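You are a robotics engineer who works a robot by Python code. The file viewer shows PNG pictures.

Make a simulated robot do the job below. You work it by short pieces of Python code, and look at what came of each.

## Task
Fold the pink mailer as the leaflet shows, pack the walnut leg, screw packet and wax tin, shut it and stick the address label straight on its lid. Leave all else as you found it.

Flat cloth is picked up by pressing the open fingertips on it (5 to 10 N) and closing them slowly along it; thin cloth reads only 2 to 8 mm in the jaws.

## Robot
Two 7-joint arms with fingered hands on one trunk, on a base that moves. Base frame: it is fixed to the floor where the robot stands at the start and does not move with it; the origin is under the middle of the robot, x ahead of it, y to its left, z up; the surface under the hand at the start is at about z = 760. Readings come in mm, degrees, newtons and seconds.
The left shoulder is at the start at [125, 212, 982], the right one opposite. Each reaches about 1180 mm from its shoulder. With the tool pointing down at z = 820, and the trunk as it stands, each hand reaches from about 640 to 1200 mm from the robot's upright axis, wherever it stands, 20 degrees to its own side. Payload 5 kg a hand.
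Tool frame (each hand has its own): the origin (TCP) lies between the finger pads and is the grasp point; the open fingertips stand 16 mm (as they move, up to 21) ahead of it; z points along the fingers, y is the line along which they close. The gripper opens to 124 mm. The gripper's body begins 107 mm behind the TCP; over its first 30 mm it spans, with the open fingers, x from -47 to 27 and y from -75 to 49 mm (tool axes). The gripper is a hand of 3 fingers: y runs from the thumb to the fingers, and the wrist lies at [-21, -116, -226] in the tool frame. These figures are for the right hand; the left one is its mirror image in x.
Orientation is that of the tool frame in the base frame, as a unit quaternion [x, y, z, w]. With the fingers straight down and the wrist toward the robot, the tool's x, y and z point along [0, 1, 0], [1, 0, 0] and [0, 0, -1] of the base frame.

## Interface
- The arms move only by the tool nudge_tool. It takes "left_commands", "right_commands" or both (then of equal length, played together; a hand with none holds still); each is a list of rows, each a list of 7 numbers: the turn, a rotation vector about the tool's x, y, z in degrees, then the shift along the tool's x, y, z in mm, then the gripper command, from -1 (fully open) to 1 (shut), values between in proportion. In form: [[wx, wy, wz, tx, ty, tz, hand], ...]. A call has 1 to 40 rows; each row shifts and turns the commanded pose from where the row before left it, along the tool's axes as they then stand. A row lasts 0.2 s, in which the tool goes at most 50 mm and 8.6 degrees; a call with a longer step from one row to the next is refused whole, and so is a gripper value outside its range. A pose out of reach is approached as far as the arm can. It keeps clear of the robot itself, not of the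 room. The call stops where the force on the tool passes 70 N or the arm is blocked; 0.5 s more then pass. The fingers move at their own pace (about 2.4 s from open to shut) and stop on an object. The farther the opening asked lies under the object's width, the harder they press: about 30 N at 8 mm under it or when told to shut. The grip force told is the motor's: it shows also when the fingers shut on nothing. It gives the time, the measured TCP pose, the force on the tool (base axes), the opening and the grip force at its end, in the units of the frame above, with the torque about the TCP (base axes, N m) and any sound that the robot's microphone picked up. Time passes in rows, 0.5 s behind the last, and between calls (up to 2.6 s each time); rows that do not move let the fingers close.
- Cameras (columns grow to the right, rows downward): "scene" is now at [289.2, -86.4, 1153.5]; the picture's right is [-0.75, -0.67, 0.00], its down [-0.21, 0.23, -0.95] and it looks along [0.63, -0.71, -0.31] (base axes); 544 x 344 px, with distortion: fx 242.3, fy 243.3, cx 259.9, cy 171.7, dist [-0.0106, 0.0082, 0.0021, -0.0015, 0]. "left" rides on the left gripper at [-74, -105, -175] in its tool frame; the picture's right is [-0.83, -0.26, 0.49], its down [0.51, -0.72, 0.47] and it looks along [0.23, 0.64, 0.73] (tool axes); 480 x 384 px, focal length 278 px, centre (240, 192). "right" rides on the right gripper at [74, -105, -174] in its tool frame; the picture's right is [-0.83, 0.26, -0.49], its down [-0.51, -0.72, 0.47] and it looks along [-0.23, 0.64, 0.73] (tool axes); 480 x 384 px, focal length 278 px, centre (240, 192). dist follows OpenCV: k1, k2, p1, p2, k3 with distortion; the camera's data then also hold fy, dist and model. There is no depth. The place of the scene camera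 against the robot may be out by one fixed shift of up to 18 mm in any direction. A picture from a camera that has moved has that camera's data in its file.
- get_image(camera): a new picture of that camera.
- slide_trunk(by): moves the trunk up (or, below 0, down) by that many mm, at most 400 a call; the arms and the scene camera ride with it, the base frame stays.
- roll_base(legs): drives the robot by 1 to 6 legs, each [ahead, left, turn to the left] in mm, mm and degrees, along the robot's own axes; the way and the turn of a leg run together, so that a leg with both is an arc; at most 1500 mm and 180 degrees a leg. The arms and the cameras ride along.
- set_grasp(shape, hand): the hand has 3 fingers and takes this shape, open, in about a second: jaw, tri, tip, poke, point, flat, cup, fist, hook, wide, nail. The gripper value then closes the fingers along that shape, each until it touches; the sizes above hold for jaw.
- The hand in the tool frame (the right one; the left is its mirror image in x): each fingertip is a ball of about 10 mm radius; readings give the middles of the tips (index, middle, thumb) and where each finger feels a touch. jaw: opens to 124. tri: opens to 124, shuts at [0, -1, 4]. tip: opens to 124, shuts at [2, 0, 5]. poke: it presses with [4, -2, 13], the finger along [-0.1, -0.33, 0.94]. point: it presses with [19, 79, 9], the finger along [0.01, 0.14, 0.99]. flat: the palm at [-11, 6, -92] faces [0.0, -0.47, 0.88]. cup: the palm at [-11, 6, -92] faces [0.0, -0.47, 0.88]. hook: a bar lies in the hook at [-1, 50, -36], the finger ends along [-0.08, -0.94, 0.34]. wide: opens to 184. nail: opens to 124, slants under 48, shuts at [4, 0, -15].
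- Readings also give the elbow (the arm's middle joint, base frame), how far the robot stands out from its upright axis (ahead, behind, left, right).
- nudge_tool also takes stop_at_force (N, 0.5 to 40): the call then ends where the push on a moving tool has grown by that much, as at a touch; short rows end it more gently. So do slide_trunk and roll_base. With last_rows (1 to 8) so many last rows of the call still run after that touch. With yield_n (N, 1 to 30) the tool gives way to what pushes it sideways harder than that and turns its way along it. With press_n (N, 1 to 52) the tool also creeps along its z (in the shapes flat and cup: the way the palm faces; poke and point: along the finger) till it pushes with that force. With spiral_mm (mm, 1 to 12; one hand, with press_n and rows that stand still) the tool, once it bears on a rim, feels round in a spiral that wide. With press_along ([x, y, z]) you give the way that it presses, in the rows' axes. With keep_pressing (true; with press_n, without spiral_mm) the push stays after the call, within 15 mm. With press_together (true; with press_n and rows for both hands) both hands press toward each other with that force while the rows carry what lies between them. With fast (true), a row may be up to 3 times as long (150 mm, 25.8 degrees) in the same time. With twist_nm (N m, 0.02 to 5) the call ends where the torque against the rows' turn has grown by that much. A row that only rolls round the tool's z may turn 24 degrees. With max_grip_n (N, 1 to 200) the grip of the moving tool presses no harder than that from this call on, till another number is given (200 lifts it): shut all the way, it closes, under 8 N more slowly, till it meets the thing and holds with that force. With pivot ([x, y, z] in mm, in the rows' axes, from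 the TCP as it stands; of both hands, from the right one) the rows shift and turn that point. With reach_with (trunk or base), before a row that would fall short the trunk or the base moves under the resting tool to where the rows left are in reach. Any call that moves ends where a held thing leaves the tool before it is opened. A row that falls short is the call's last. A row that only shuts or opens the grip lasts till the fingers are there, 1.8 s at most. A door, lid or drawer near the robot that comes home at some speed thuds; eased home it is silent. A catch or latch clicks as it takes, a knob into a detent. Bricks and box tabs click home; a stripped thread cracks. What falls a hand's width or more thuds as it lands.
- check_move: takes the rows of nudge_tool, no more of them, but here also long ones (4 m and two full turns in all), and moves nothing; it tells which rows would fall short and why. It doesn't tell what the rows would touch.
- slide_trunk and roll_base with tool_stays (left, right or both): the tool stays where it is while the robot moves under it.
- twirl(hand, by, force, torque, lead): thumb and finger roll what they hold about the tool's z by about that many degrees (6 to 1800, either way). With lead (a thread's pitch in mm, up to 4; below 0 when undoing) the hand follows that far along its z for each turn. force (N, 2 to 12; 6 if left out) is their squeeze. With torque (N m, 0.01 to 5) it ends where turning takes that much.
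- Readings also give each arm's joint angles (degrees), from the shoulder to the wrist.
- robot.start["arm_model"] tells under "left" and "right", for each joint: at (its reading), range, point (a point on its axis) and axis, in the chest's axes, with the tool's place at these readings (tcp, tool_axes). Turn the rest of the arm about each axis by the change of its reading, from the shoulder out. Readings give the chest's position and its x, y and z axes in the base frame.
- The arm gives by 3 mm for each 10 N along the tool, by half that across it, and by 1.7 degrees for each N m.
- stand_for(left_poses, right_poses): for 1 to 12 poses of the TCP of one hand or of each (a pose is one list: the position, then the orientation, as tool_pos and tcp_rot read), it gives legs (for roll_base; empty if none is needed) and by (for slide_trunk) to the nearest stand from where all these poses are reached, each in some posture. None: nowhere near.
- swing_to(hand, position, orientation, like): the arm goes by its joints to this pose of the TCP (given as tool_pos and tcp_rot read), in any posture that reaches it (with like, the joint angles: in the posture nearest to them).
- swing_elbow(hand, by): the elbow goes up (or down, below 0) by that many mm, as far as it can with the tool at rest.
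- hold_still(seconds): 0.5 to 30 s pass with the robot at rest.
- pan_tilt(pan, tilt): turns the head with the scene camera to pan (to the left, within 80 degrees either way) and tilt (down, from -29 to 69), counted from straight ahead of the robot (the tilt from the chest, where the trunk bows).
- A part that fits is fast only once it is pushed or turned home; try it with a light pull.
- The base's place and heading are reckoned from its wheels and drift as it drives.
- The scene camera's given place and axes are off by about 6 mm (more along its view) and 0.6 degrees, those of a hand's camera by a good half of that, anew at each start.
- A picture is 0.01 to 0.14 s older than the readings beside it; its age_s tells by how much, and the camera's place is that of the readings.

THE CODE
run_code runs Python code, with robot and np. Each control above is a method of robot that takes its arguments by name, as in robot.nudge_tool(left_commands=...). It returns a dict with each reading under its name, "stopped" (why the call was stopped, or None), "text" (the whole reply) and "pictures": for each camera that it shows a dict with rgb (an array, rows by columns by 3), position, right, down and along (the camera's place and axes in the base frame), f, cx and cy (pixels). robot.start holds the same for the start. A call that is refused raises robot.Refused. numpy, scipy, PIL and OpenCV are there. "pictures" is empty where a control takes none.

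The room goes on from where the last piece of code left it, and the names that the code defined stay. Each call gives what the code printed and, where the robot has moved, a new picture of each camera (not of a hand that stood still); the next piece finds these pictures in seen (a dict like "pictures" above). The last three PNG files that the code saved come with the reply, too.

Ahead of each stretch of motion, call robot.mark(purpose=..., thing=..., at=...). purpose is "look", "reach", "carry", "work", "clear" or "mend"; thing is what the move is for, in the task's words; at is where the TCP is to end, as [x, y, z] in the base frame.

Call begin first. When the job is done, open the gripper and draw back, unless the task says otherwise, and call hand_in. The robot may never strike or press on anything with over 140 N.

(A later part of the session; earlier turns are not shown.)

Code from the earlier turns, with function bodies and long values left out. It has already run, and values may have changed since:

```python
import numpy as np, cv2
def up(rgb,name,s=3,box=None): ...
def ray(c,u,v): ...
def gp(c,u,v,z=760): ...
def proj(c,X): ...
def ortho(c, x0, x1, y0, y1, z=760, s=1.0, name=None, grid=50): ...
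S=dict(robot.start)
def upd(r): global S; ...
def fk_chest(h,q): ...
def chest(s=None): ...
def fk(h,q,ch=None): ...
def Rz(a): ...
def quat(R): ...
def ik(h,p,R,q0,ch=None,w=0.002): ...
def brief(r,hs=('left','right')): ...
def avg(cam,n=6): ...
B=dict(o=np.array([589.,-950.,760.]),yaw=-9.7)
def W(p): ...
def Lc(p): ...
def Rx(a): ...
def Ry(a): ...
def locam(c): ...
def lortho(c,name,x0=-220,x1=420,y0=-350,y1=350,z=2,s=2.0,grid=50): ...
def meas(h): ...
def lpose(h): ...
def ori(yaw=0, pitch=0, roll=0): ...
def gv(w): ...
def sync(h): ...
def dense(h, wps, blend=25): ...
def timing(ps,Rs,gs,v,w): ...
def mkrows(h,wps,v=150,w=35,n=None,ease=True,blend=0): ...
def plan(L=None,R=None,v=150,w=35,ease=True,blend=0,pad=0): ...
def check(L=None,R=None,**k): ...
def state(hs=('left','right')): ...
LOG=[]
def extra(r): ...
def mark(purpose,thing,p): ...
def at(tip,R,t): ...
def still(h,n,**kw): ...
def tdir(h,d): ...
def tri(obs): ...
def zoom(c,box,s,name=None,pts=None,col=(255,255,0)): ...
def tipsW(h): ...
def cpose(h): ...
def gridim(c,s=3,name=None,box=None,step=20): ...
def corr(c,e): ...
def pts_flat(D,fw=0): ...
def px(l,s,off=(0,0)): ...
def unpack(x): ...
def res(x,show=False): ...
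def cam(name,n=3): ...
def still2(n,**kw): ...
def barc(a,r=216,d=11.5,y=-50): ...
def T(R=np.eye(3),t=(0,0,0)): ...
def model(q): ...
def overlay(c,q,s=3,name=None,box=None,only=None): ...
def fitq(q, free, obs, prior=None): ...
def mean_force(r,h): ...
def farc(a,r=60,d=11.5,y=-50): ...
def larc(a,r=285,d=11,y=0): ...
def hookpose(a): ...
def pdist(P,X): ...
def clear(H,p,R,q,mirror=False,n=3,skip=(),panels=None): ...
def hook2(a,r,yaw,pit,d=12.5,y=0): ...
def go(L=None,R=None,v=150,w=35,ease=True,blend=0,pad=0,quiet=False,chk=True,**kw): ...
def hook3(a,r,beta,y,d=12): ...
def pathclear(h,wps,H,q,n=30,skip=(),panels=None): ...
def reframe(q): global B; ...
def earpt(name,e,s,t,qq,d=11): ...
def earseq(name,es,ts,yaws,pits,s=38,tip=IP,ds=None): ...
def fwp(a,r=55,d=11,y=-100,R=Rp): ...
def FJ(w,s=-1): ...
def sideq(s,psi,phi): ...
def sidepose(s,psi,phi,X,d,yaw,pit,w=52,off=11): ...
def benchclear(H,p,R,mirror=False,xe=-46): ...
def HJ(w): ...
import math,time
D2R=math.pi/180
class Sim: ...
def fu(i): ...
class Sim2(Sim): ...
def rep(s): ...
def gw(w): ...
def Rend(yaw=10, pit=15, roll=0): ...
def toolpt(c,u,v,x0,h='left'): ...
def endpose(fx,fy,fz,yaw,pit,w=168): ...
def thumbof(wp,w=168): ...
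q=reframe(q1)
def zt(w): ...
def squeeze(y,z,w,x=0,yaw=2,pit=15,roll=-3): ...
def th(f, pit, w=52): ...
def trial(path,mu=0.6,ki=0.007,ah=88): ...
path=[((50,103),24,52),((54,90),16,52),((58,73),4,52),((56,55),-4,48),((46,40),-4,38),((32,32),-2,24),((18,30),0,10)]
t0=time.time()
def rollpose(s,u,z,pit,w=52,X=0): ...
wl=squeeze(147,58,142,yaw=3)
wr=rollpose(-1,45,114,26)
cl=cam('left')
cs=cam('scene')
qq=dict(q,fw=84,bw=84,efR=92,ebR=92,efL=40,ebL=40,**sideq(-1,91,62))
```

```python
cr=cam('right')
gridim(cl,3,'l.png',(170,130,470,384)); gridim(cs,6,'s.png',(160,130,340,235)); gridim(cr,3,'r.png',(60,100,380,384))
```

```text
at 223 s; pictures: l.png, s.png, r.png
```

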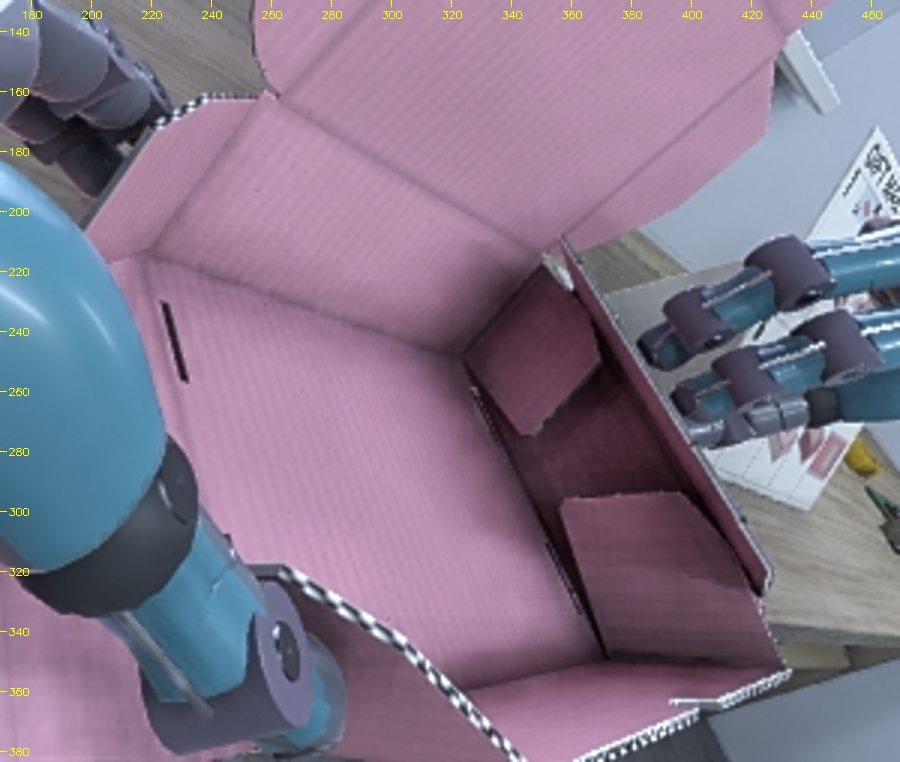

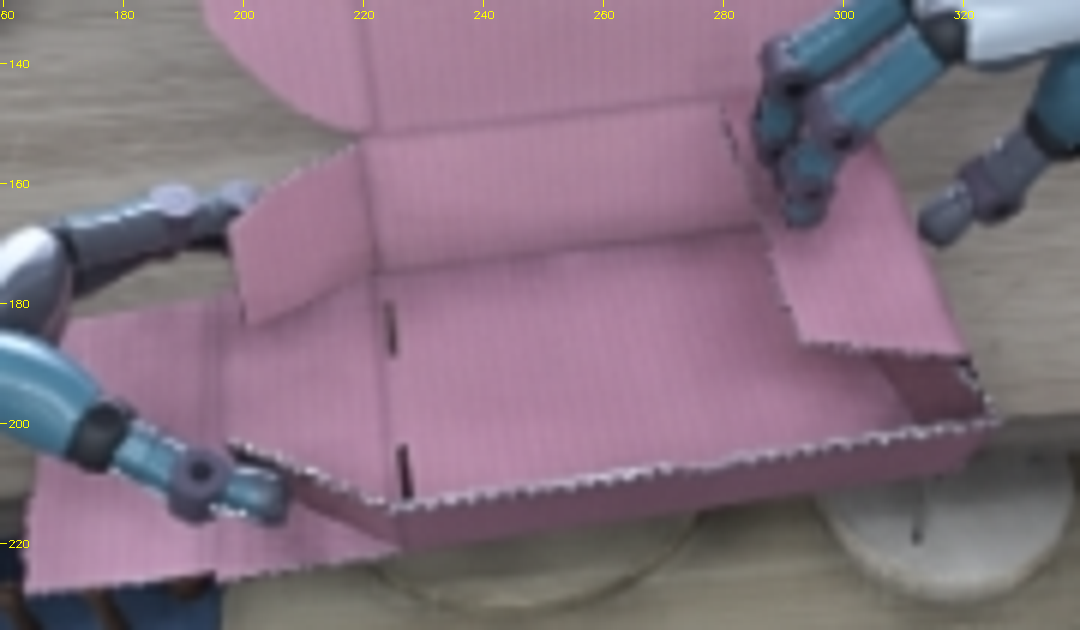

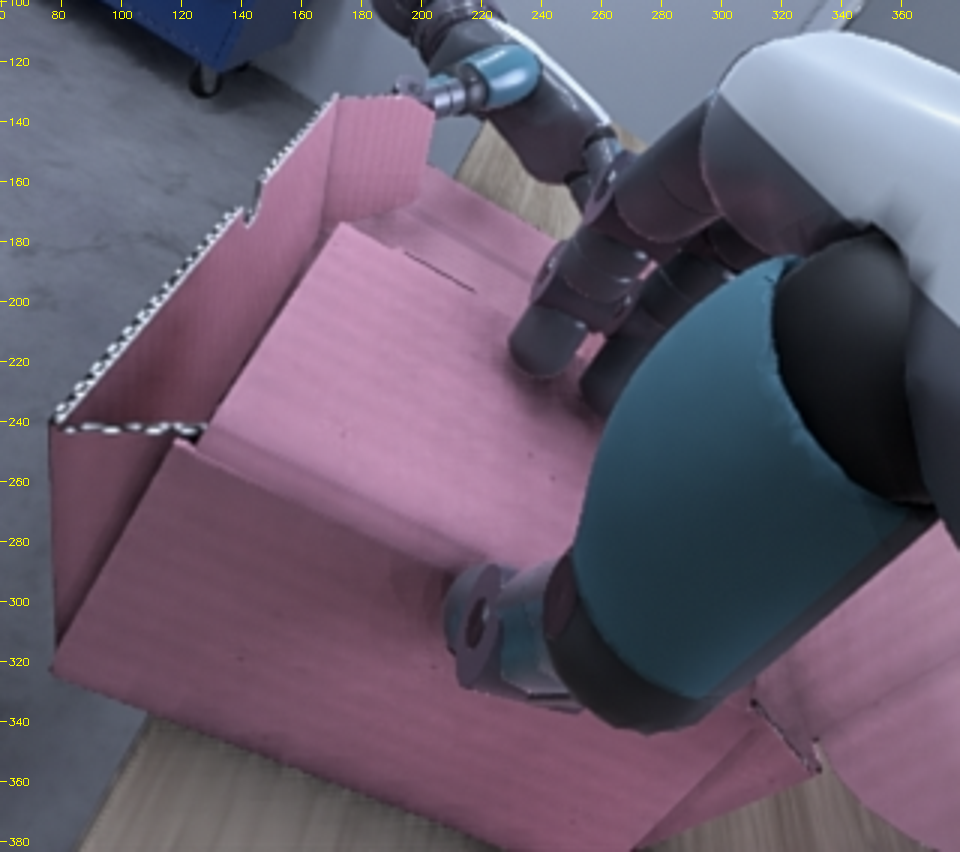

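```python
obsL={('base',2):(218,215),('base',1):(324,248),('base',0):(372,349),('ebL',3):(222,171),('ebL',4):(238,162),('ebL',5):(256,162),('fw',6):(433,354),('efL',4):(304,344),('efL',3):(265,319),('efR',2):(357,297),('efR',3):(397,294),('ebR',2):(345,274),('ebR',3):(369,249),('siR',2):(357,208),('siR',3):(427,322),('lid',3):(430,141)}
obsS={('base',2):(222,175),('ebL',3):(197.5,168),('ebL',1):(200.5,183.5),('fw',2):(223.5,214),('fw',6):(325.5,199.5),('siR',3):(293,186.5),('siR',2):(279.5,146.5)}
obsR={('fw',6):(77,241),('soR',3):(118,246),('soR',0):(77,323),('siR',3):(173,174),('bw',3):(333,356),('fw',4):(142,174),('fw',2):(171,132),('efL',3):(204,138)}
q1=fitq(dict(q,y=-18,ebL=40,efL=40,efR=100,ebR=100),['x','y','yaw','fw','bw','lid','efR','ebR','efL','ebL','soR','stR','siR'],[(cl,obsL),(cs,obsS),(cr,obsR)],prior=dict(stR=15,siR=15))
q=reframe(q1); state()
M=model(q)[0]
for k in('efR','ebR','soR','stR','siR'): print(k,M[k].round(1).tolist())
```

```text
res [-1.7 -0.8 -0.7  0.6  0.3 -0.7 -3.8  1.7 -0.5  0.1 -0.2  0.1  1.  -2.8
 -0.  -0.7 -1.9 -0.1  0.6 -0.2 -1.   0.2  1.1 -0.9  0.  -0.8 -0.9 -1.5
 -0.3 -4.4 -0.7  1.8  1.5  1.   1.4  0.4  3.1  0.5  3.2  1.1  2.9  0.2
  1.1  0.4  0.6 -1.  -0.4 -0.6  1.2  0.3 -2.1 -0.3 -0.4  0.1 -1.6  0.5
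 -1.  -1.2 -0.6 -0.3 -1.8  0.1]
{'bw': 72.0, 'lid': 7.9, 'fw': 71.1, 'x': -1.1, 'yaw': 0.3, 'y': -23.7, 'ebR': 114.0, 'ebL': 31.4, 'efR': 117.3, 'soR': 96.4, 'stR': 38.3, 'siR': 28.6, 'z': 0, 'efL': 32.9}
left: p=[1.8, 170.8, 53.9] z=[-0.05, -0.96, -0.26] y=[1.0, -0.04, -0.05] F=[0.7, 0.9, -0.3] w=136.7 gf=0.4
   tips=[[80.9, 165.8, 57.4], [79.2, 171.4, 35.5], [-76.7, 174.7, 57.4]] J=[53, 66, -54, 117, 130, 1, 9] el=[-363.0, 732.0, 225.0]
right: p=[-0.5, -92.3, 99.1] z=[-0.0, 0.43, -0.9] y=[0.02, 0.9, 0.43] F=[0.0, -1.3, 0.5] w=53.2 gf=0.0
   tips=[[-8.3, -57.8, 110.5], [16.5, -59.0, 109.3], [-1.1, -124.7, 80.1]] J=[72, 43, -38, 96, 113, -77, -65] el=[-394.0, -439.0, 164.0]
efR [[-80.0, -123.0, 3.8], [-21.4, -90.9, 24.9], [-19.1, -89.1, 28.9], [-35.3, -89.1, 76.2], [-60.5, -100.5, 81.3], [-103.0, -123.0, 71.0]]
ebR [[79.9, -123.0, 3.9], [19.4, -94.5, 24.6], [16.9, -92.9, 28.5], [32.3, -92.9, 76.1], [58.1, -103.1, 81.4], [101.9, -123.0, 71.4]]
soR [[-80.0, -125.5, 1.0], [80.0, -125.5, 1.0], [80.0, -117.0, 76.5], [-80.0, -117.0, 76.5]]
stR [[-76.0, -117.0, 76.5], [76.0, -117.0, 76.5], [76.0, -112.6, 81.0], [-76.0, -112.6, 81.0]]
siR [[-76.0, -112.6, 81.0], [76.0, -112.6, 81.0], [73.5, -42.2, 102.1], [-73.5, -42.2, 102.1]]
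at 223 s; pictures: none, as the robot has not moved
```

```python
sync('left'); sync('right')
def ftpose(s,f,t,X=0,yaw=90):
    d=np.array(f,float)-t; w=np.linalg.norm(d)-20.6; pit=np.degrees(np.arctan2(d[1],d[0])); R=ori(-s*yaw,pit)
    return (at([X,s*(125.5-f[0]),f[1]],R,FJ(w,s)),R,gv(w)),w,pit
T=T if callable(T) else None
wps=[]
for f,t in[((56,117),(-12,70)),((46,121),(-19,48)),((38,123),(-13.5,27))]:
    wp,w,pit=ftpose(-1,f,t); wps.append(wp); print(wp[0].round(),round(w),round(pit))
pathclear('right',wps,HJ(90),dict(q,**sideq(-1,88,52)),n=8,skip=('it','mt','tt'))
check(R=wps,v=50,w=25)
```

```text
[  -4. -106.   97.] 62 35
[  -4. -116.   88.] 77 48
[  -4. -117.   77.] 88 62
0.0:20tk/stR L163 z61 | 0.5:12m1/siR L141 z56 | 1.1:6i1/siR L120 z50 | 1.5:3i1/siR L101 z43 | 1.8:4i1/siR L82 z36 | 2.2:8i1/siR L66 z29 | 2.6:11i1/siR L51 z22 | 3.0:14i1/siR L39 z15
9 rows: every row is in reach
right fingertips at the last pose, as now bent (base frame): [[421.0, -1052.0, 867.0], [446.0, -1052.0, 866.0], [430.0, -1088.0, 804.0]]
at 223 s; pictures: scene
```

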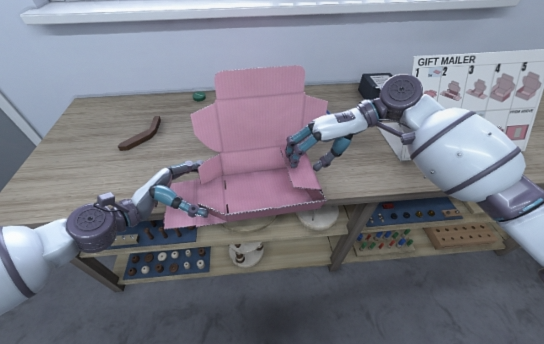

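```python
mark('mend','pink mailer: brace the right wall at its foot',wps[-1][0])
r=go(R=wps,v=50,w=25,blend=0.2,max_grip_n=40)
wl=squeeze(151,60,142,yaw=2)
mark('work','pink mailer: squeeze front and back walls upright',wl[0])
r=go(L=[wl],v=22,w=15,pad=2); state(('right',))
cl=cam('left'); cs=cam('scene')
qq=dict(q,fw=80,bw=80,efR=92,ebR=92,efL=45,ebL=45,**sideq(-1,90,52))
overlay(cl,qq,2,'l.png'); overlay(cs,qq,4,'s.png',(130,50,360,240))
```

```text
right err [-2.1 -1.8  1.3] ang 0.4
t 225.8 stopped None
right: p=[-5.6, -119.2, 78.5] z=[0.01, 0.88, -0.47] y=[-0.0, 0.47, 0.88] F=[0.8, -1.2, 0.0] w=90.7 gf=0.1
   tips=[[-13.9, -89.2, 123.9], [9.1, -90.5, 122.4], [-5.6, -141.7, 28.5]] J=[59, 35, -25, 79, 140, -85, -88] el=[-427.0, -380.0, 80.0]
  >> left_touch: [[-11.3, 71.2, 4.8], -, [-3.1, -69.7, 3.4]]
  >> right_touch: [-, [-12.5, 53.5, 15.8], -]
  >> right joints allow a turn about the tool's z of: [90.0, -90.0]
left err [ 1.   2.  -0.7] ang 0.7
t 227.9 stopped None
left: p=[1.7, 152.2, 54.9] z=[-0.04, -0.97, -0.25] y=[1.0, -0.03, -0.05] F=[0.9, 1.8, 0.1] w=136.7 gf=0.7
   tips=[[79.9, 148.1, 58.2], [79.0, 153.2, 36.1], [-76.8, 155.6, 58.8]] J=[59, 66, -61, 118, 132, 5, 8] el=[-342.0, 729.0, 229.0]
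  >> left_mean force: [-0.01, 1.93, -0.89]
  >> left_touch: [[-11.2, 71.0, 3.8], -, [-2.7, -71.1, 4.5]]
  >> right_mean force: [-0.19, -2.0, 0.33]
  >> right_touch: [-, [-9.4, 52.4, 16.7], [0.7, -46.7, 12.9]]
  >> left joints allow a turn about the tool's z of: [0.0, -20.0]
right: p=[-5.6, -119.3, 78.6] z=[0.0, 0.88, -0.47] y=[-0.0, 0.47, 0.88] F=[0.3, -0.9, 1.7] w=85.5 gf=1.0
   tips=[[-13.2, -90.7, 121.0], [9.0, -90.5, 122.4], [-5.4, -140.1, 30.9]] J=[59, 35, -25, 79, 140, -85, -87] el=[-427.0, -380.0, 80.0]
at 228 s; pictures: scene, right, left, l.png, s.png
```

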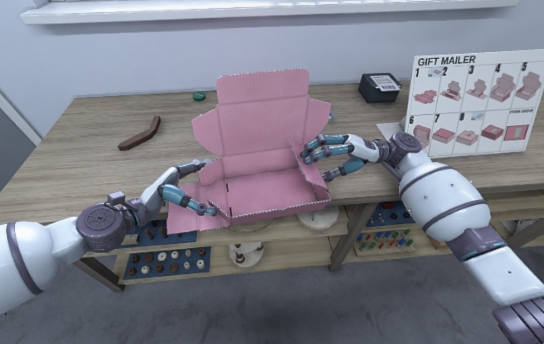

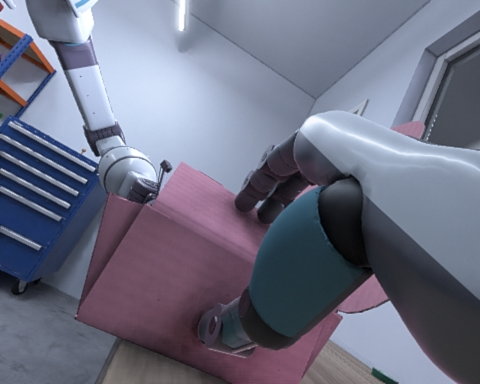

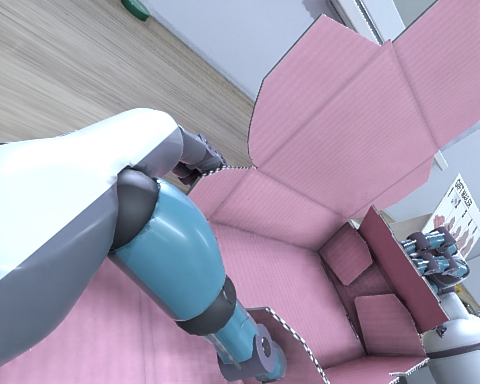

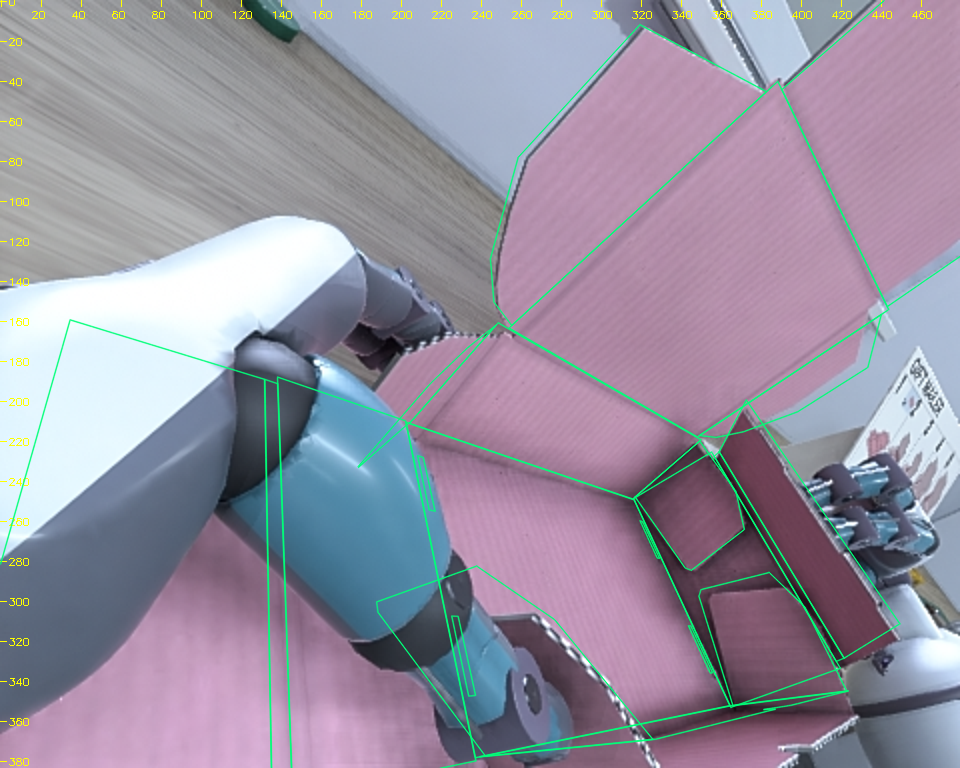

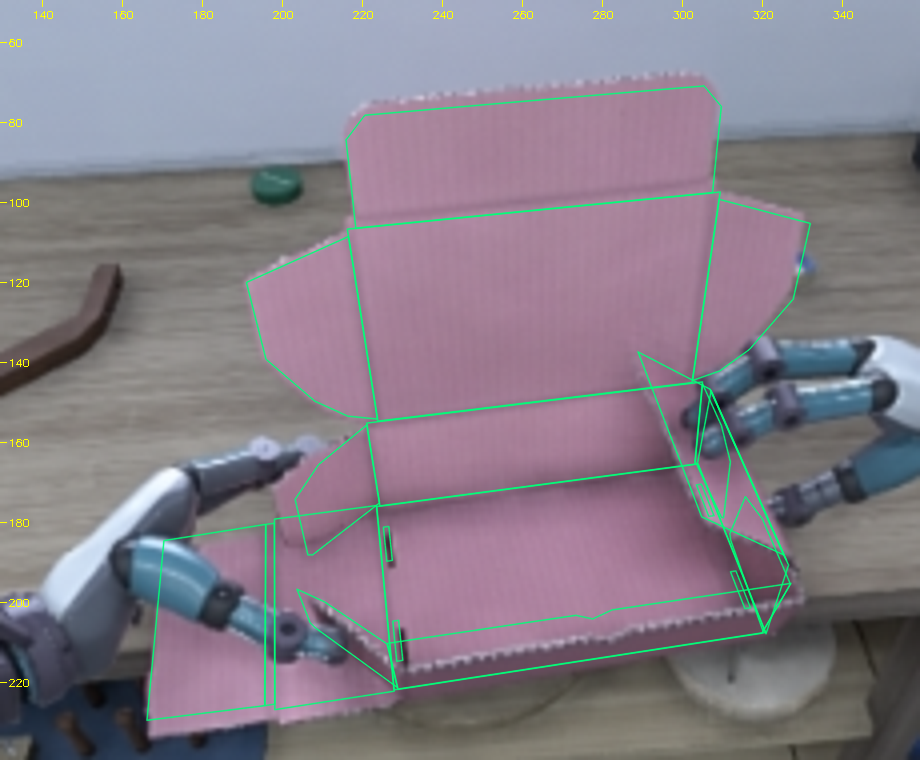

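```python
cr=cam('right')
gridim(cl,3,'l.png',(170,130,470,384)); gridim(cs,6,'s.png',(160,130,340,240)); gridim(cr,3,'r.png',(60,140,380,384))
```

```text
at 228 s; pictures: l.png, s.png, r.png
```

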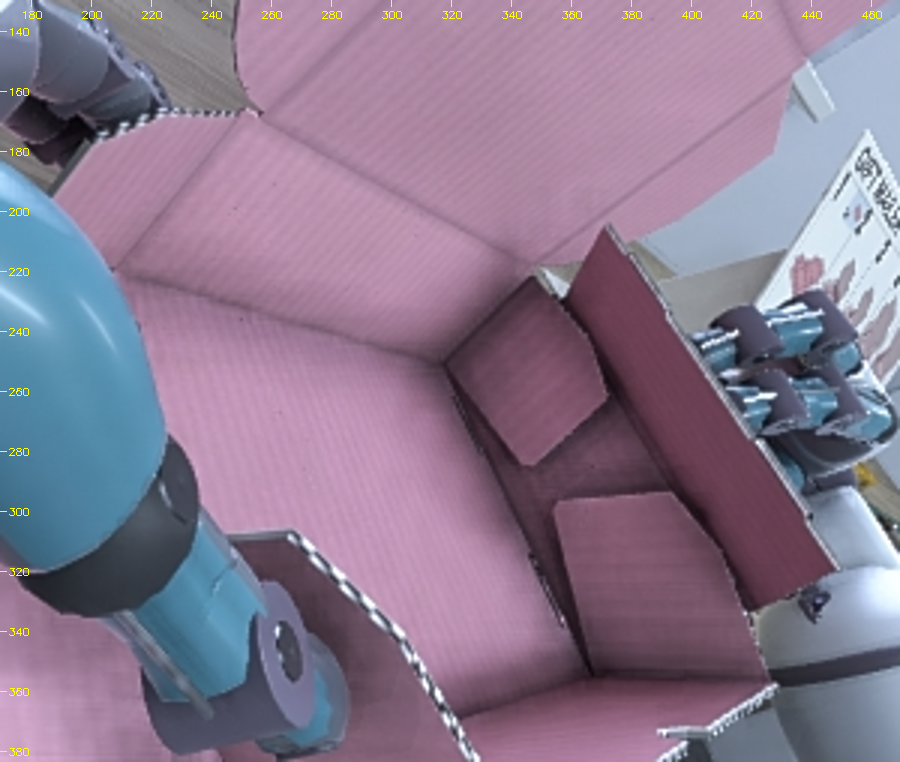

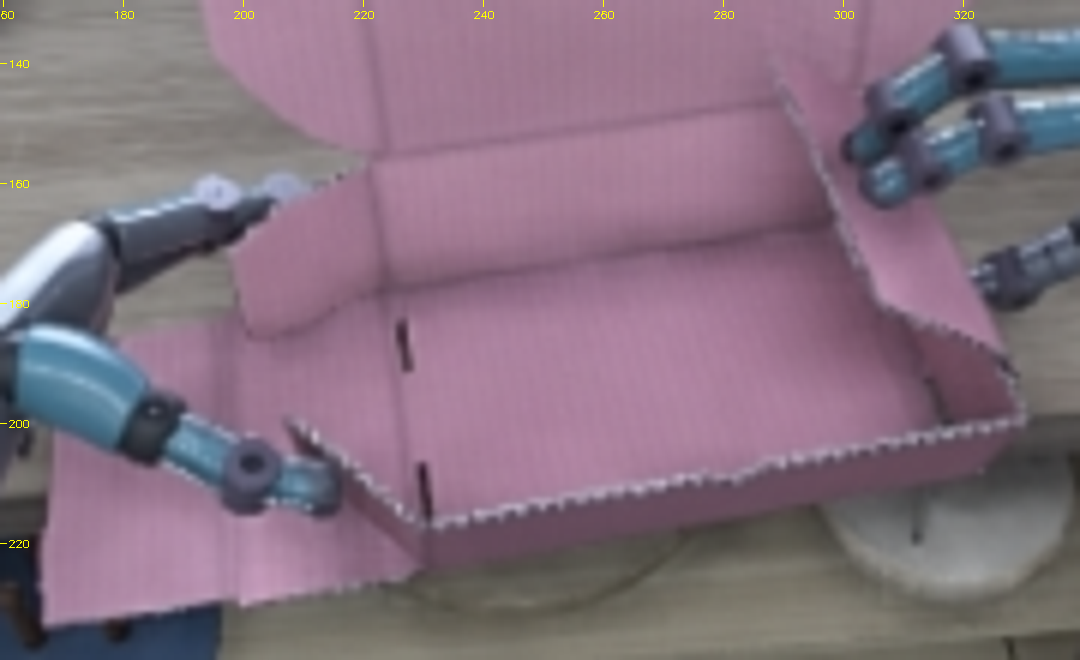

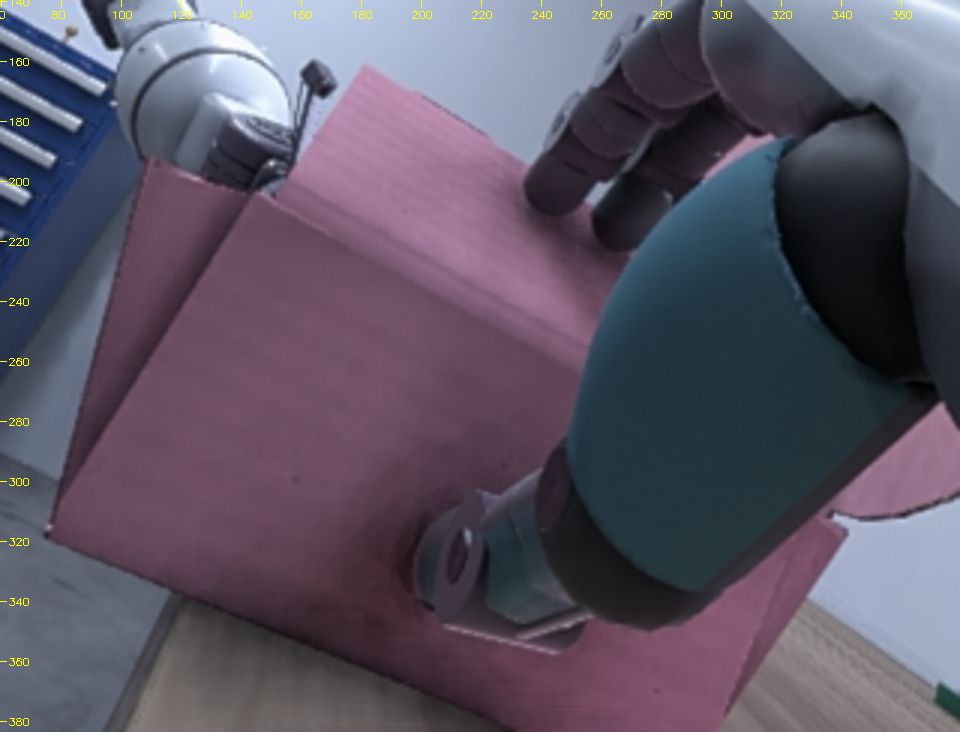

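```python
obsL={('base',2):(209,219),('base',1):(317,251),('base',0):(367,355),('ebL',3):(200,176),('ebL',4):(222,167),('ebL',5):(251,167),('fw',6):(428,358),('efL',4):(305,343),('efL',3):(266,308),('efR',2):(355,297),('efR',3):(394,294),('ebR',2):(346,284),('ebR',3):(372,262),('siR',2):(372,204),('siR',3):(448,319),('lid',3):(436,149),('ebR',5):(347,222)}
obsS={('base',2):(223.5,177.5),('ebL',3):(198,171.5),('ebL',1):(201,186),('fw',2):(230,217),('fw',6):(330,199.5),('siR',3):(306,180),('efL',3):(208,200)}
obsR={('fw',6):(108,193),('soR',3):(144,204),('soR',0):(76,318),('siR',3):(181,162),('bw',3):(342,317)}
q1=fitq(dict(q,ebL=40,efL=50,efR=95,ebR=95,**sideq(-1,90,52)),['x','y','yaw','fw','bw','lid','efR','ebR','efL','ebL','soR','stR','siR'],[(cl,obsL),(cs,obsS),(cr,obsR)],prior=dict(stR=15,siR=15))
q=reframe(q1); state()
M=model(q)[0]
for k in('efR','ebR','soR','stR','siR','efL','ebL'): print(k,M[k].round(1).tolist())
```

```text
res [-2.7 -0.4  0.8 -0.5  0.4 -1.7 -1.4  0.1  2.1 -0.7 -0.6  0.5  2.2 -0.7
 -1.7 -0.4  0.4  0.2  0.8  0.2  0.1  0.8  0.5 -0.4 -0.1 -0.6 -0.5 -1.
  1.2 -2.5  0.  -0.   1.9 -2.4  1.5  0.8  1.2  0.3  3.1  0.5  1.1  1.1
  2.4  0.4  0.7  0.7  0.2  0.4  0.4 -1.8  3.  -0.8 -0.6 -0.9 -0.7  0.8
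 -0.4 -1.2]
{'bw': 76.9, 'lid': 6.6, 'fw': 71.0, 'x': -5.9, 'yaw': 1.8, 'y': -6.0, 'ebR': 98.4, 'ebL': 24.2, 'efR': 105.9, 'soR': 91.3, 'stR': 26.3, 'siR': 27.6, 'z': 0, 'efL': 49.4}
left: p=[12.6, 157.9, 54.9] z=[-0.08, -0.96, -0.25] y=[1.0, -0.06, -0.05] F=[0.9, 1.8, 0.1] w=136.7 gf=0.7
   tips=[[90.6, 151.3, 58.2], [89.8, 156.4, 36.1], [-65.8, 163.8, 58.8]] J=[59, 66, -61, 118, 132, 5, 8] el=[-313.0, 746.0, 229.0]
right: p=[-3.2, -113.3, 78.6] z=[0.03, 0.88, -0.47] y=[0.01, 0.47, 0.88] F=[0.3, -0.9, 1.7] w=85.5 gf=1.0
   tips=[[-10.0, -84.4, 121.0], [12.2, -84.9, 122.4], [-3.7, -134.1, 30.9]] J=[59, 35, -25, 79, 140, -85, -87] el=[-432.0, -360.0, 80.0]
efR [[-80.0, -123.0, 3.8], [-16.6, -103.8, 26.7], [-14.0, -102.7, 30.8], [-30.3, -102.7, 78.1], [-57.2, -109.6, 82.5], [-103.1, -123.0, 71.0]]
ebR [[79.7, -123.0, 3.9], [12.5, -112.8, 20.6], [9.3, -112.2, 24.4], [20.6, -112.2, 73.1], [47.7, -115.8, 80.2], [95.8, -123.0, 73.1]]
soR [[-80.0, -125.5, 1.0], [80.0, -125.5, 1.0], [80.0, -123.8, 77.0], [-80.0, -123.8, 77.0]]
stR [[-76.0, -123.8, 77.0], [76.0, -123.8, 77.0], [76.0, -120.9, 82.6], [-76.0, -120.9, 82.6]]
siR [[-76.0, -120.9, 82.6], [76.0, -120.9, 82.6], [73.5, -60.5, 124.5], [-73.5, -60.5, 124.5]]
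efL [[-80.0, 123.0, 3.8], [-30.0, 168.6, 22.1], [-28.2, 171.2, 25.9], [-44.4, 171.2, 73.2], [-66.6, 154.9, 79.3], [-103.1, 123.0, 71.0]]
ebL [[79.7, 123.0, 3.9], [52.0, 186.8, 11.4], [51.0, 190.5, 14.7], [62.4, 190.5, 63.4], [75.3, 167.7, 73.7], [95.8, 123.0, 73.1]]
at 228 s; pictures: none, as the robot has not moved
```

```python
sync('left')
wl=[squeeze(153,60,158,x=3,yaw=0),squeeze(142,60,162,x=-1,yaw=-1)]
r=go(L=wl,v=22,w=15,pad=1)
r=go(L=[squeeze(142,61,136,x=0,yaw=-1)],v=10,w=15,pad=4); state(('right',)); print(S['left_fingertips'])
cl=cam('left'); cs=cam('scene'); cr=cam('right')
qq=dict(q,fw=85,bw=85,efR=95,ebR=95,efL=48,ebL=38)
overlay(cl,qq,2,'l.png'); overlay(cs,qq,4,'s.png',(130,50,360,240)); overlay(cr,qq,2,'r.png')
```

```text
left err [-1.  -1.8 -0.2] ang 0.1
t 230.2 stopped None
left: p=[-1.1, 132.6, 53.6] z=[0.02, -0.97, -0.26] y=[1.0, 0.03, -0.05] F=[0.0, 0.9, 0.6] w=166.1 gf=0.1
   tips=[[88.3, 140.7, 59.4], [88.7, 147.0, 36.8], [-98.0, 144.1, 63.6]] J=[64, 65, -69, 122, 142, 18, -1] el=[-299.0, 734.0, 232.0]
  >> left_touch: [-, -, [-4.9, -70.6, -21.0]]
  >> right_touch: [[8.5, 48.6, 13.0], -, [0.6, -49.8, 12.3]]
  >> left joints allow a turn about the tool's z of: [10.0, -20.0]
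left err [-0.7 -1.5  0.2] ang 0.3
t 232.9 stopped None
left: p=[0.0, 141.3, 57.2] z=[0.02, -0.97, -0.26] y=[1.0, 0.03, -0.05] F=[-0.5, 0.7, -0.3] w=165.0 gf=5.2
   tips=[[85.0, 147.7, 62.5], [87.1, 154.7, 41.0], [-93.9, 148.3, 64.9]] J=[63, 66, -68, 122, 141, 17, 0] el=[-303.0, 738.0, 237.0]
  >> left_mean force: [-0.33, 0.3, -0.5]
  >> left_touch: [-, -, [-2.4, -65.1, -20.4]]
  >> right_mean force: [0.46, -0.68, 0.92]
  >> right_touch: [[9.6, 48.5, 12.9], [-10.2, 53.2, 16.3], -]
  >> left joints allow a turn about the tool's z of: [10.0, -20.0]
right: p=[-3.1, -112.8, 78.0] z=[0.03, 0.88, -0.47] y=[0.01, 0.47, 0.88] F=[0.3, -0.7, 0.8] w=87.4 gf=0.6
   tips=[[-9.8, -83.7, 121.5], [12.4, -84.6, 121.9], [-3.9, -134.2, 28.6]] J=[59, 35, -25, 79, 140, -85, -87] el=[-432.0, -360.0, 80.0]
[[-7.9, 84.8, -5.9], [14.5, 88.1, -7.1], [-0.7, -93.9, -10.5]]
at 233 s; pictures: scene, left, l.png, s.png, r.png
```

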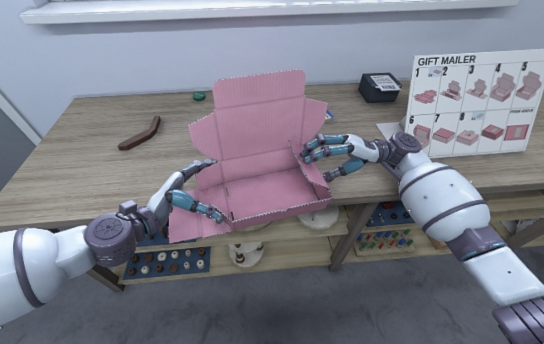

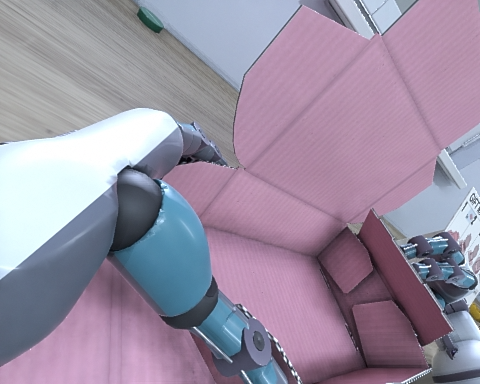

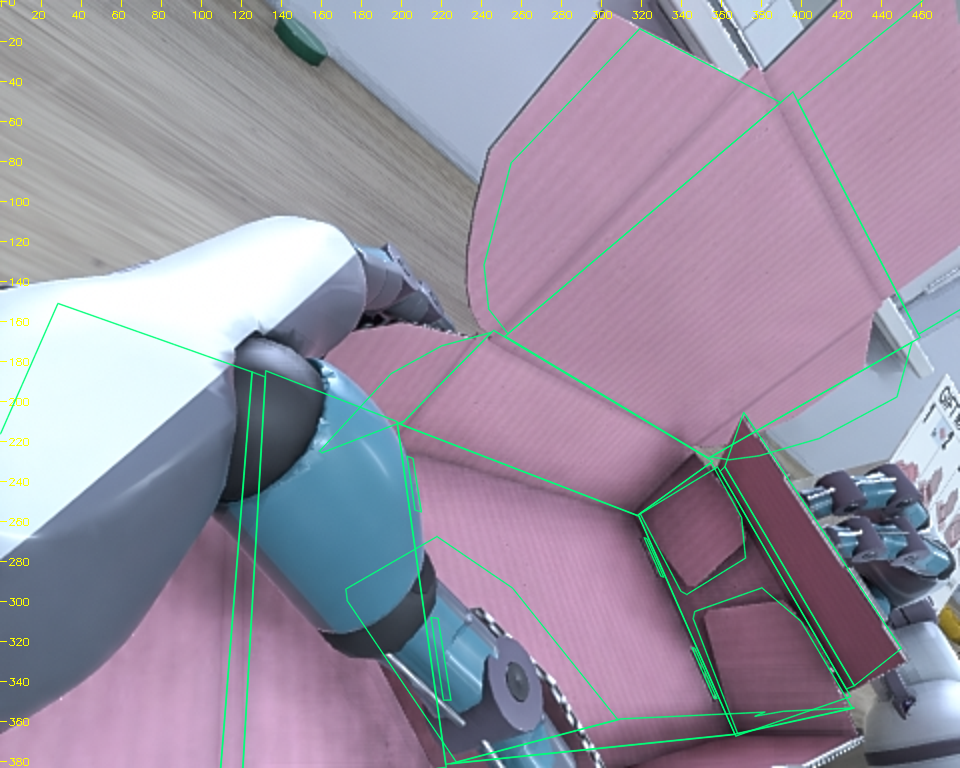

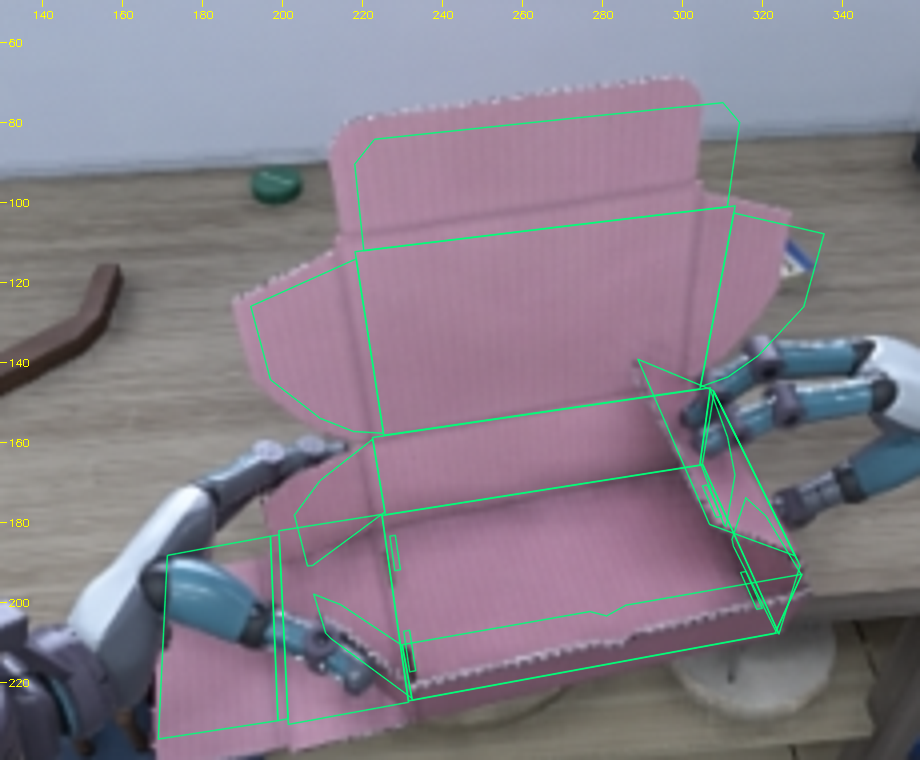

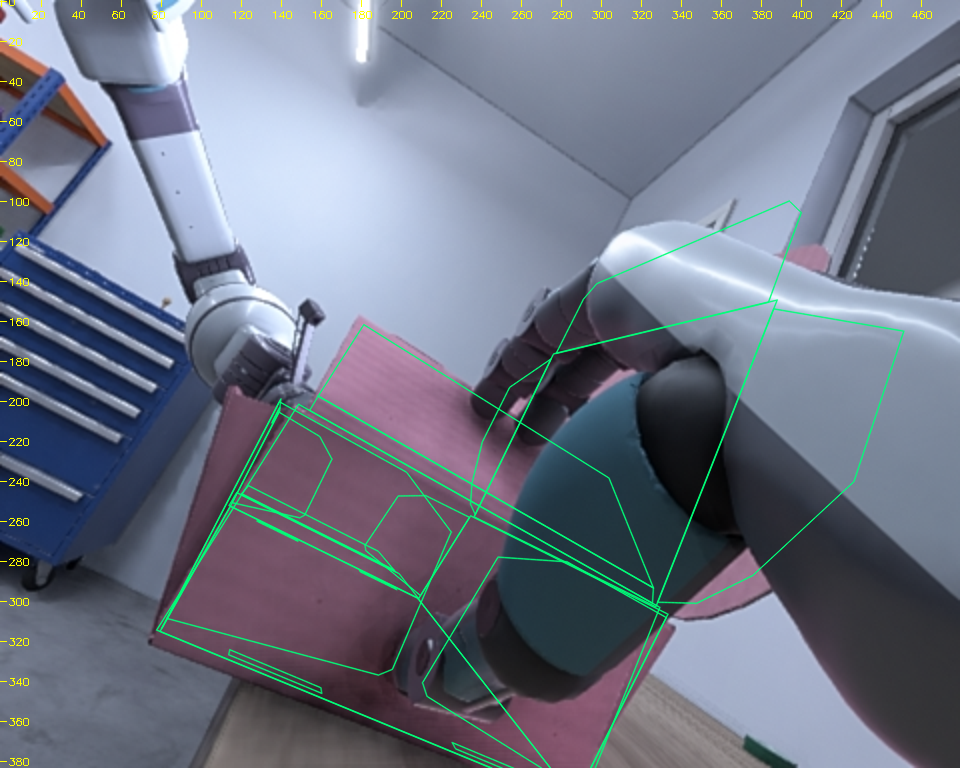

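```python
sync('left')
r=go(L=[squeeze(141,61,136,x=14,yaw=-3)],v=15,w=15,pad=5,max_grip_n=60); state(('right',)); print(S['left_fingertips'])
cl=cam('left'); cs=cam('scene'); cr=cam('right')
gridim(cl,3,'l.png',(170,130,470,384)); gridim(cs,6,'s.png',(160,130,340,240)); gridim(cr,3,'r.png',(60,140,380,384))
```

```text
left err [-8.3 -0.8  1. ] ang 1.4
t 234.1 stopped stopped in row 4 (left hand): the held thing left the tool; the commanded pose is now the measured one
left: p=[6.4, 141.1, 58.0] z=[0.03, -0.97, -0.26] y=[1.0, 0.04, -0.05] F=[-0.5, 0.8, -0.4] w=165.0 gf=4.5
   tips=[[91.3, 148.3, 62.9], [93.2, 155.4, 41.4], [-86.7, 148.4, 65.7]] J=[64, 66, -69, 122, 142, 17, -1] el=[-303.0, 740.0, 234.0]
  >> left_touch: [-, -, [-4.1, -86.9, -3.9]]
  >> right_touch: [[8.9, 49.3, 12.4], [-9.6, 52.8, 16.4], [1.0, -49.5, 12.9]]
  >> left joints allow a turn about the tool's z of: [10.0, -10.0]
  >> stopped in row 4 (left hand): the held thing left the tool; the commanded pose is now the measured one
right: p=[-3.0, -113.2, 78.2] z=[0.03, 0.88, -0.47] y=[0.01, 0.47, 0.88] F=[1.0, -0.2, 1.0] w=87.4 gf=0.5
   tips=[[-9.8, -84.1, 121.7], [12.4, -84.9, 122.1], [-3.8, -134.6, 28.8]] J=[59, 35, -25, 79, 140, -85, -87] el=[-434.0, -361.0, 83.0]
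[[-7.9, 84.8, -5.9], [14.5, 88.1, -7.1], [0.0, -93.0, -11.7]]
at 235 s; pictures: scene, left, l.png, s.png, r.png
```

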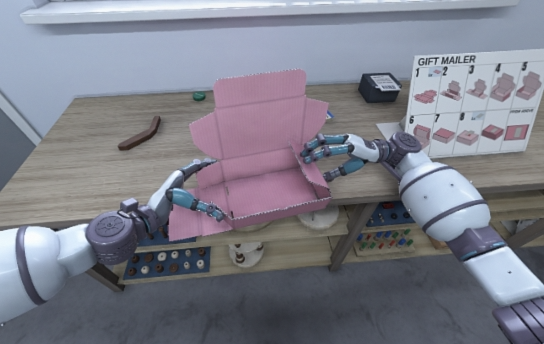

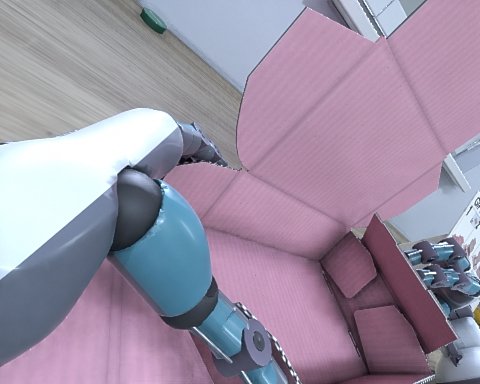

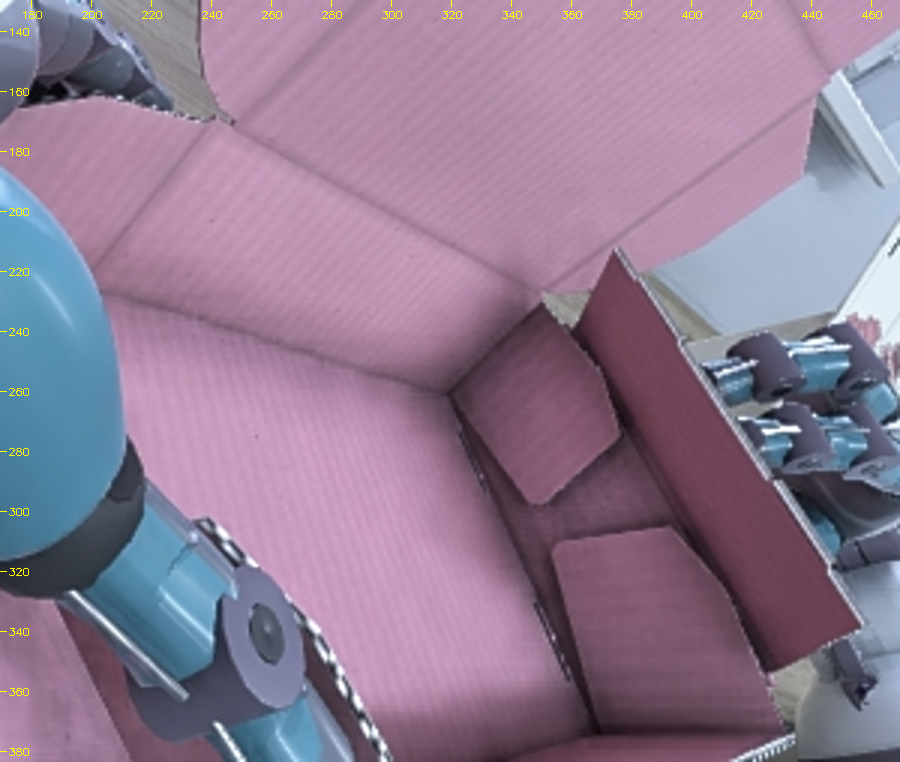

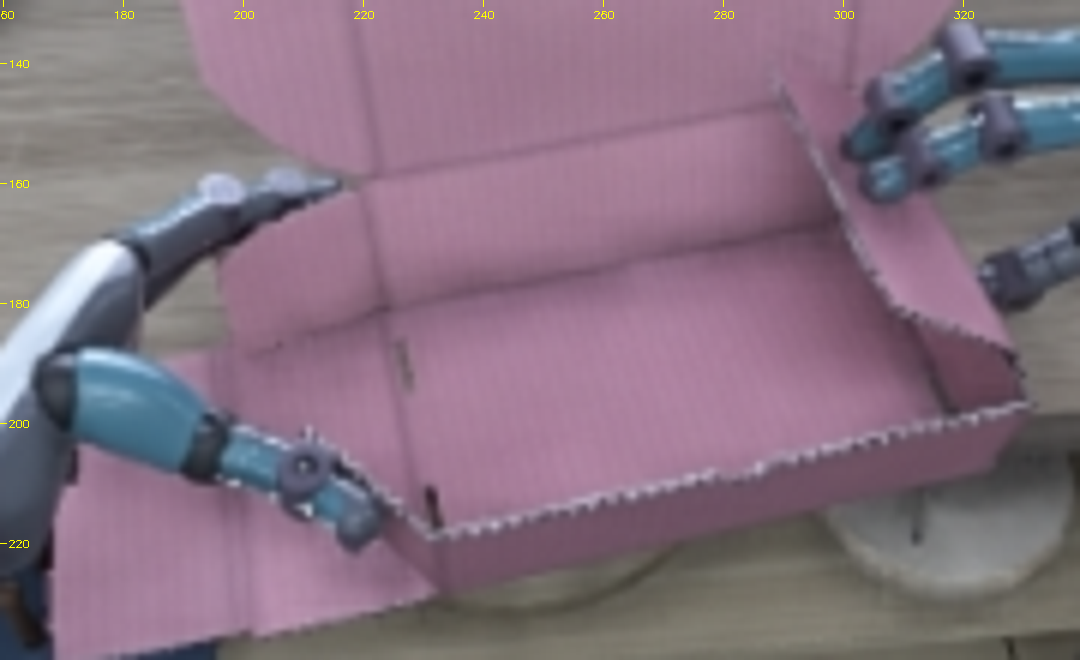

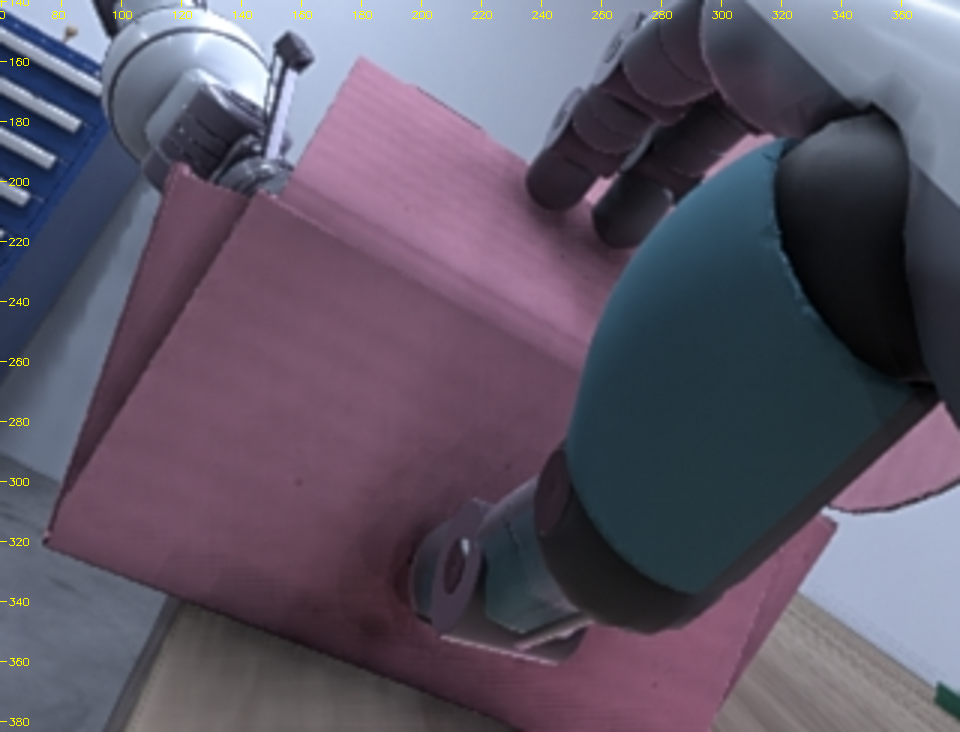

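```python
obsL={('base',1):(319,261),('base',0):(369,374),('ebL',3):(176,166),('ebL',4):(203,162),('ebL',5):(242,170),('fw',6):(434,375),('efL',4):(274,341),('efL',3):(239,303),('efR',2):(354,311),('efR',3):(393,305),('ebR',2):(349,298),('ebR',3):(376,274),('siR',2):(374,212),('siR',3):(457,337),('lid',3):(445,154),('ebR',5):(350,230)}
obsS={('base',2):(223.5,181),('ebL',3):(195.5,173),('fw',2):(231.5,219),('fw',6):(330.5,197),('siR',3):(308.5,181),('efL',3):(210.5,201.5)}
obsR={('fw',6):(120,195),('soR',3):(144,204),('soR',0):(75,320),('siR',3):(179,159),('bw',3):(338,314)}
q1=fitq(q,['x','y','yaw','fw','bw','lid','efR','ebR','efL','ebL','soR','stR','siR'],[(cl,obsL),(cs,obsS),(cr,obsR)],prior=dict(stR=15,siR=15))
q=reframe(q1); state(); print(B)
print(LOG[-1]['text'])
```

```text
res [ 0.1  0.1  0.8 -0.  -0.3 -0.   3.8 -1.7  0.  -1.5  2.2 -1.   3.5 -0.7
 -0.4  0.3  0.2 -0.1 -0.1  0.5  0.1 -0.9  0.2 -0.1  0.4 -0.4  0.7 -0.6
 -0.7  1.3  1.9 -1.1  0.2  0.5  0.9  1.4  1.   0.3  2.2  0.1  0.1  0.6
 -0.8  1.   0.4 -3.4  3.9 -3.   1.  -5.  -1.2  0.8 -2.  -3.1]
{'bw': 76.7, 'lid': 6.8, 'fw': 76.2, 'x': -6.2, 'yaw': 2.6, 'y': 1.6, 'ebR': 96.8, 'ebL': 17.3, 'efR': 101.7, 'soR': 89.8, 'stR': 26.7, 'siR': 29.5, 'z': 0, 'efL': 52.4}
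left: p=[18.9, 138.7, 58.0] z=[-0.02, -0.97, -0.26] y=[1.0, -0.0, -0.05] F=[-0.4, 0.8, -0.4] w=165.0 gf=4.5
   tips=[[104.1, 142.1, 62.9], [106.3, 149.1, 41.4], [-73.8, 150.3, 65.7]] J=[64, 66, -69, 122, 142, 17, -1] el=[-263.0, 751.0, 234.0]
right: p=[-2.0, -114.8, 78.2] z=[0.07, 0.88, -0.47] y=[0.03, 0.47, 0.88] F=[1.0, -0.3, 1.0] w=87.4 gf=0.5
   tips=[[-7.5, -85.5, 121.7], [14.7, -87.2, 122.1], [-3.8, -136.1, 28.8]] J=[59, 35, -25, 79, 140, -85, -87] el=[-444.0, -343.0, 83.0]
{'o': array([ 423.90334191, -958.44897589,  760.3       ]), 'yaw': 4.2}
time: 234.1
left_tool_pos: [432.6, -818.7, 818.3]
left_tcp_rot: [0.53, 0.591, -0.429, 0.431]
left_ft_force: [-0.5, 0.8, -0.4]
left_ft_torque: [-0.04, -0.02, -0.11]
left_gripper_width: 165.0
left_grip_force: 4.5
left_shape: wide
left_fingertips: [[-7.9, 84.8, -5.9], [14.5, 88.1, -7.1], [0.0, -93.0, -11.7]]
left_touch: [-, -, [-4.1, -86.9, -3.9]]
left_joint angles: [63.7, 65.5, -69.0, 122.0, 142.0, 17.4, -0.7]
left_elbow: [106.6, -228.3, 994.4]
right_tool_pos: [430.3, -1073.1, 838.5]
right_tcp_rot: [0.0, 0.857, 0.515, 0.002]
right_ft_force: [1.0, -0.2, 1.0]
right_ft_torque: [0.0, -0.03, -0.01]
right_gripper_width: 87.4
right_grip_force: 0.5
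right_shape: jaw
right_fingertips: [[7.5, 52.0, 5.0], [-14.7, 52.2, 4.8], [0.3, -53.7, 4.3]]
right_touch: [[8.9, 49.3, 12.4], [-9.6, 52.8, 16.4], [1.0, -49.5, 12.9]]
right_joint angles: [59.0, 34.7, -25.2, 78.6, 139.7, -85.4, -87.4]
right_elbow: [6.2, -1332.7, 842.9]
left joints allow a turn about the tool's z of: [10.0, -10.0]
trunk travel left (down, up): [-376.0, 187.0]
robot x, y, heading: [-209.0, -818.6, -9.3]
stands out: [780.0, 278.0, 720.0, 562.0]
chest position: [-143.8, -828.2, 1192.7]
chest axes: [[0.844, -0.1416, -0.5173], [0.1655, 0.9862, 0.0], [0.5102, -0.0856, 0.8558]]
head pan, tilt: [0.0, 48.1]
stopped in row 4 (left hand): the held thing left the tool; the commanded pose is now the measured one
at 235 s; pictures: none, as the robot has not moved
```

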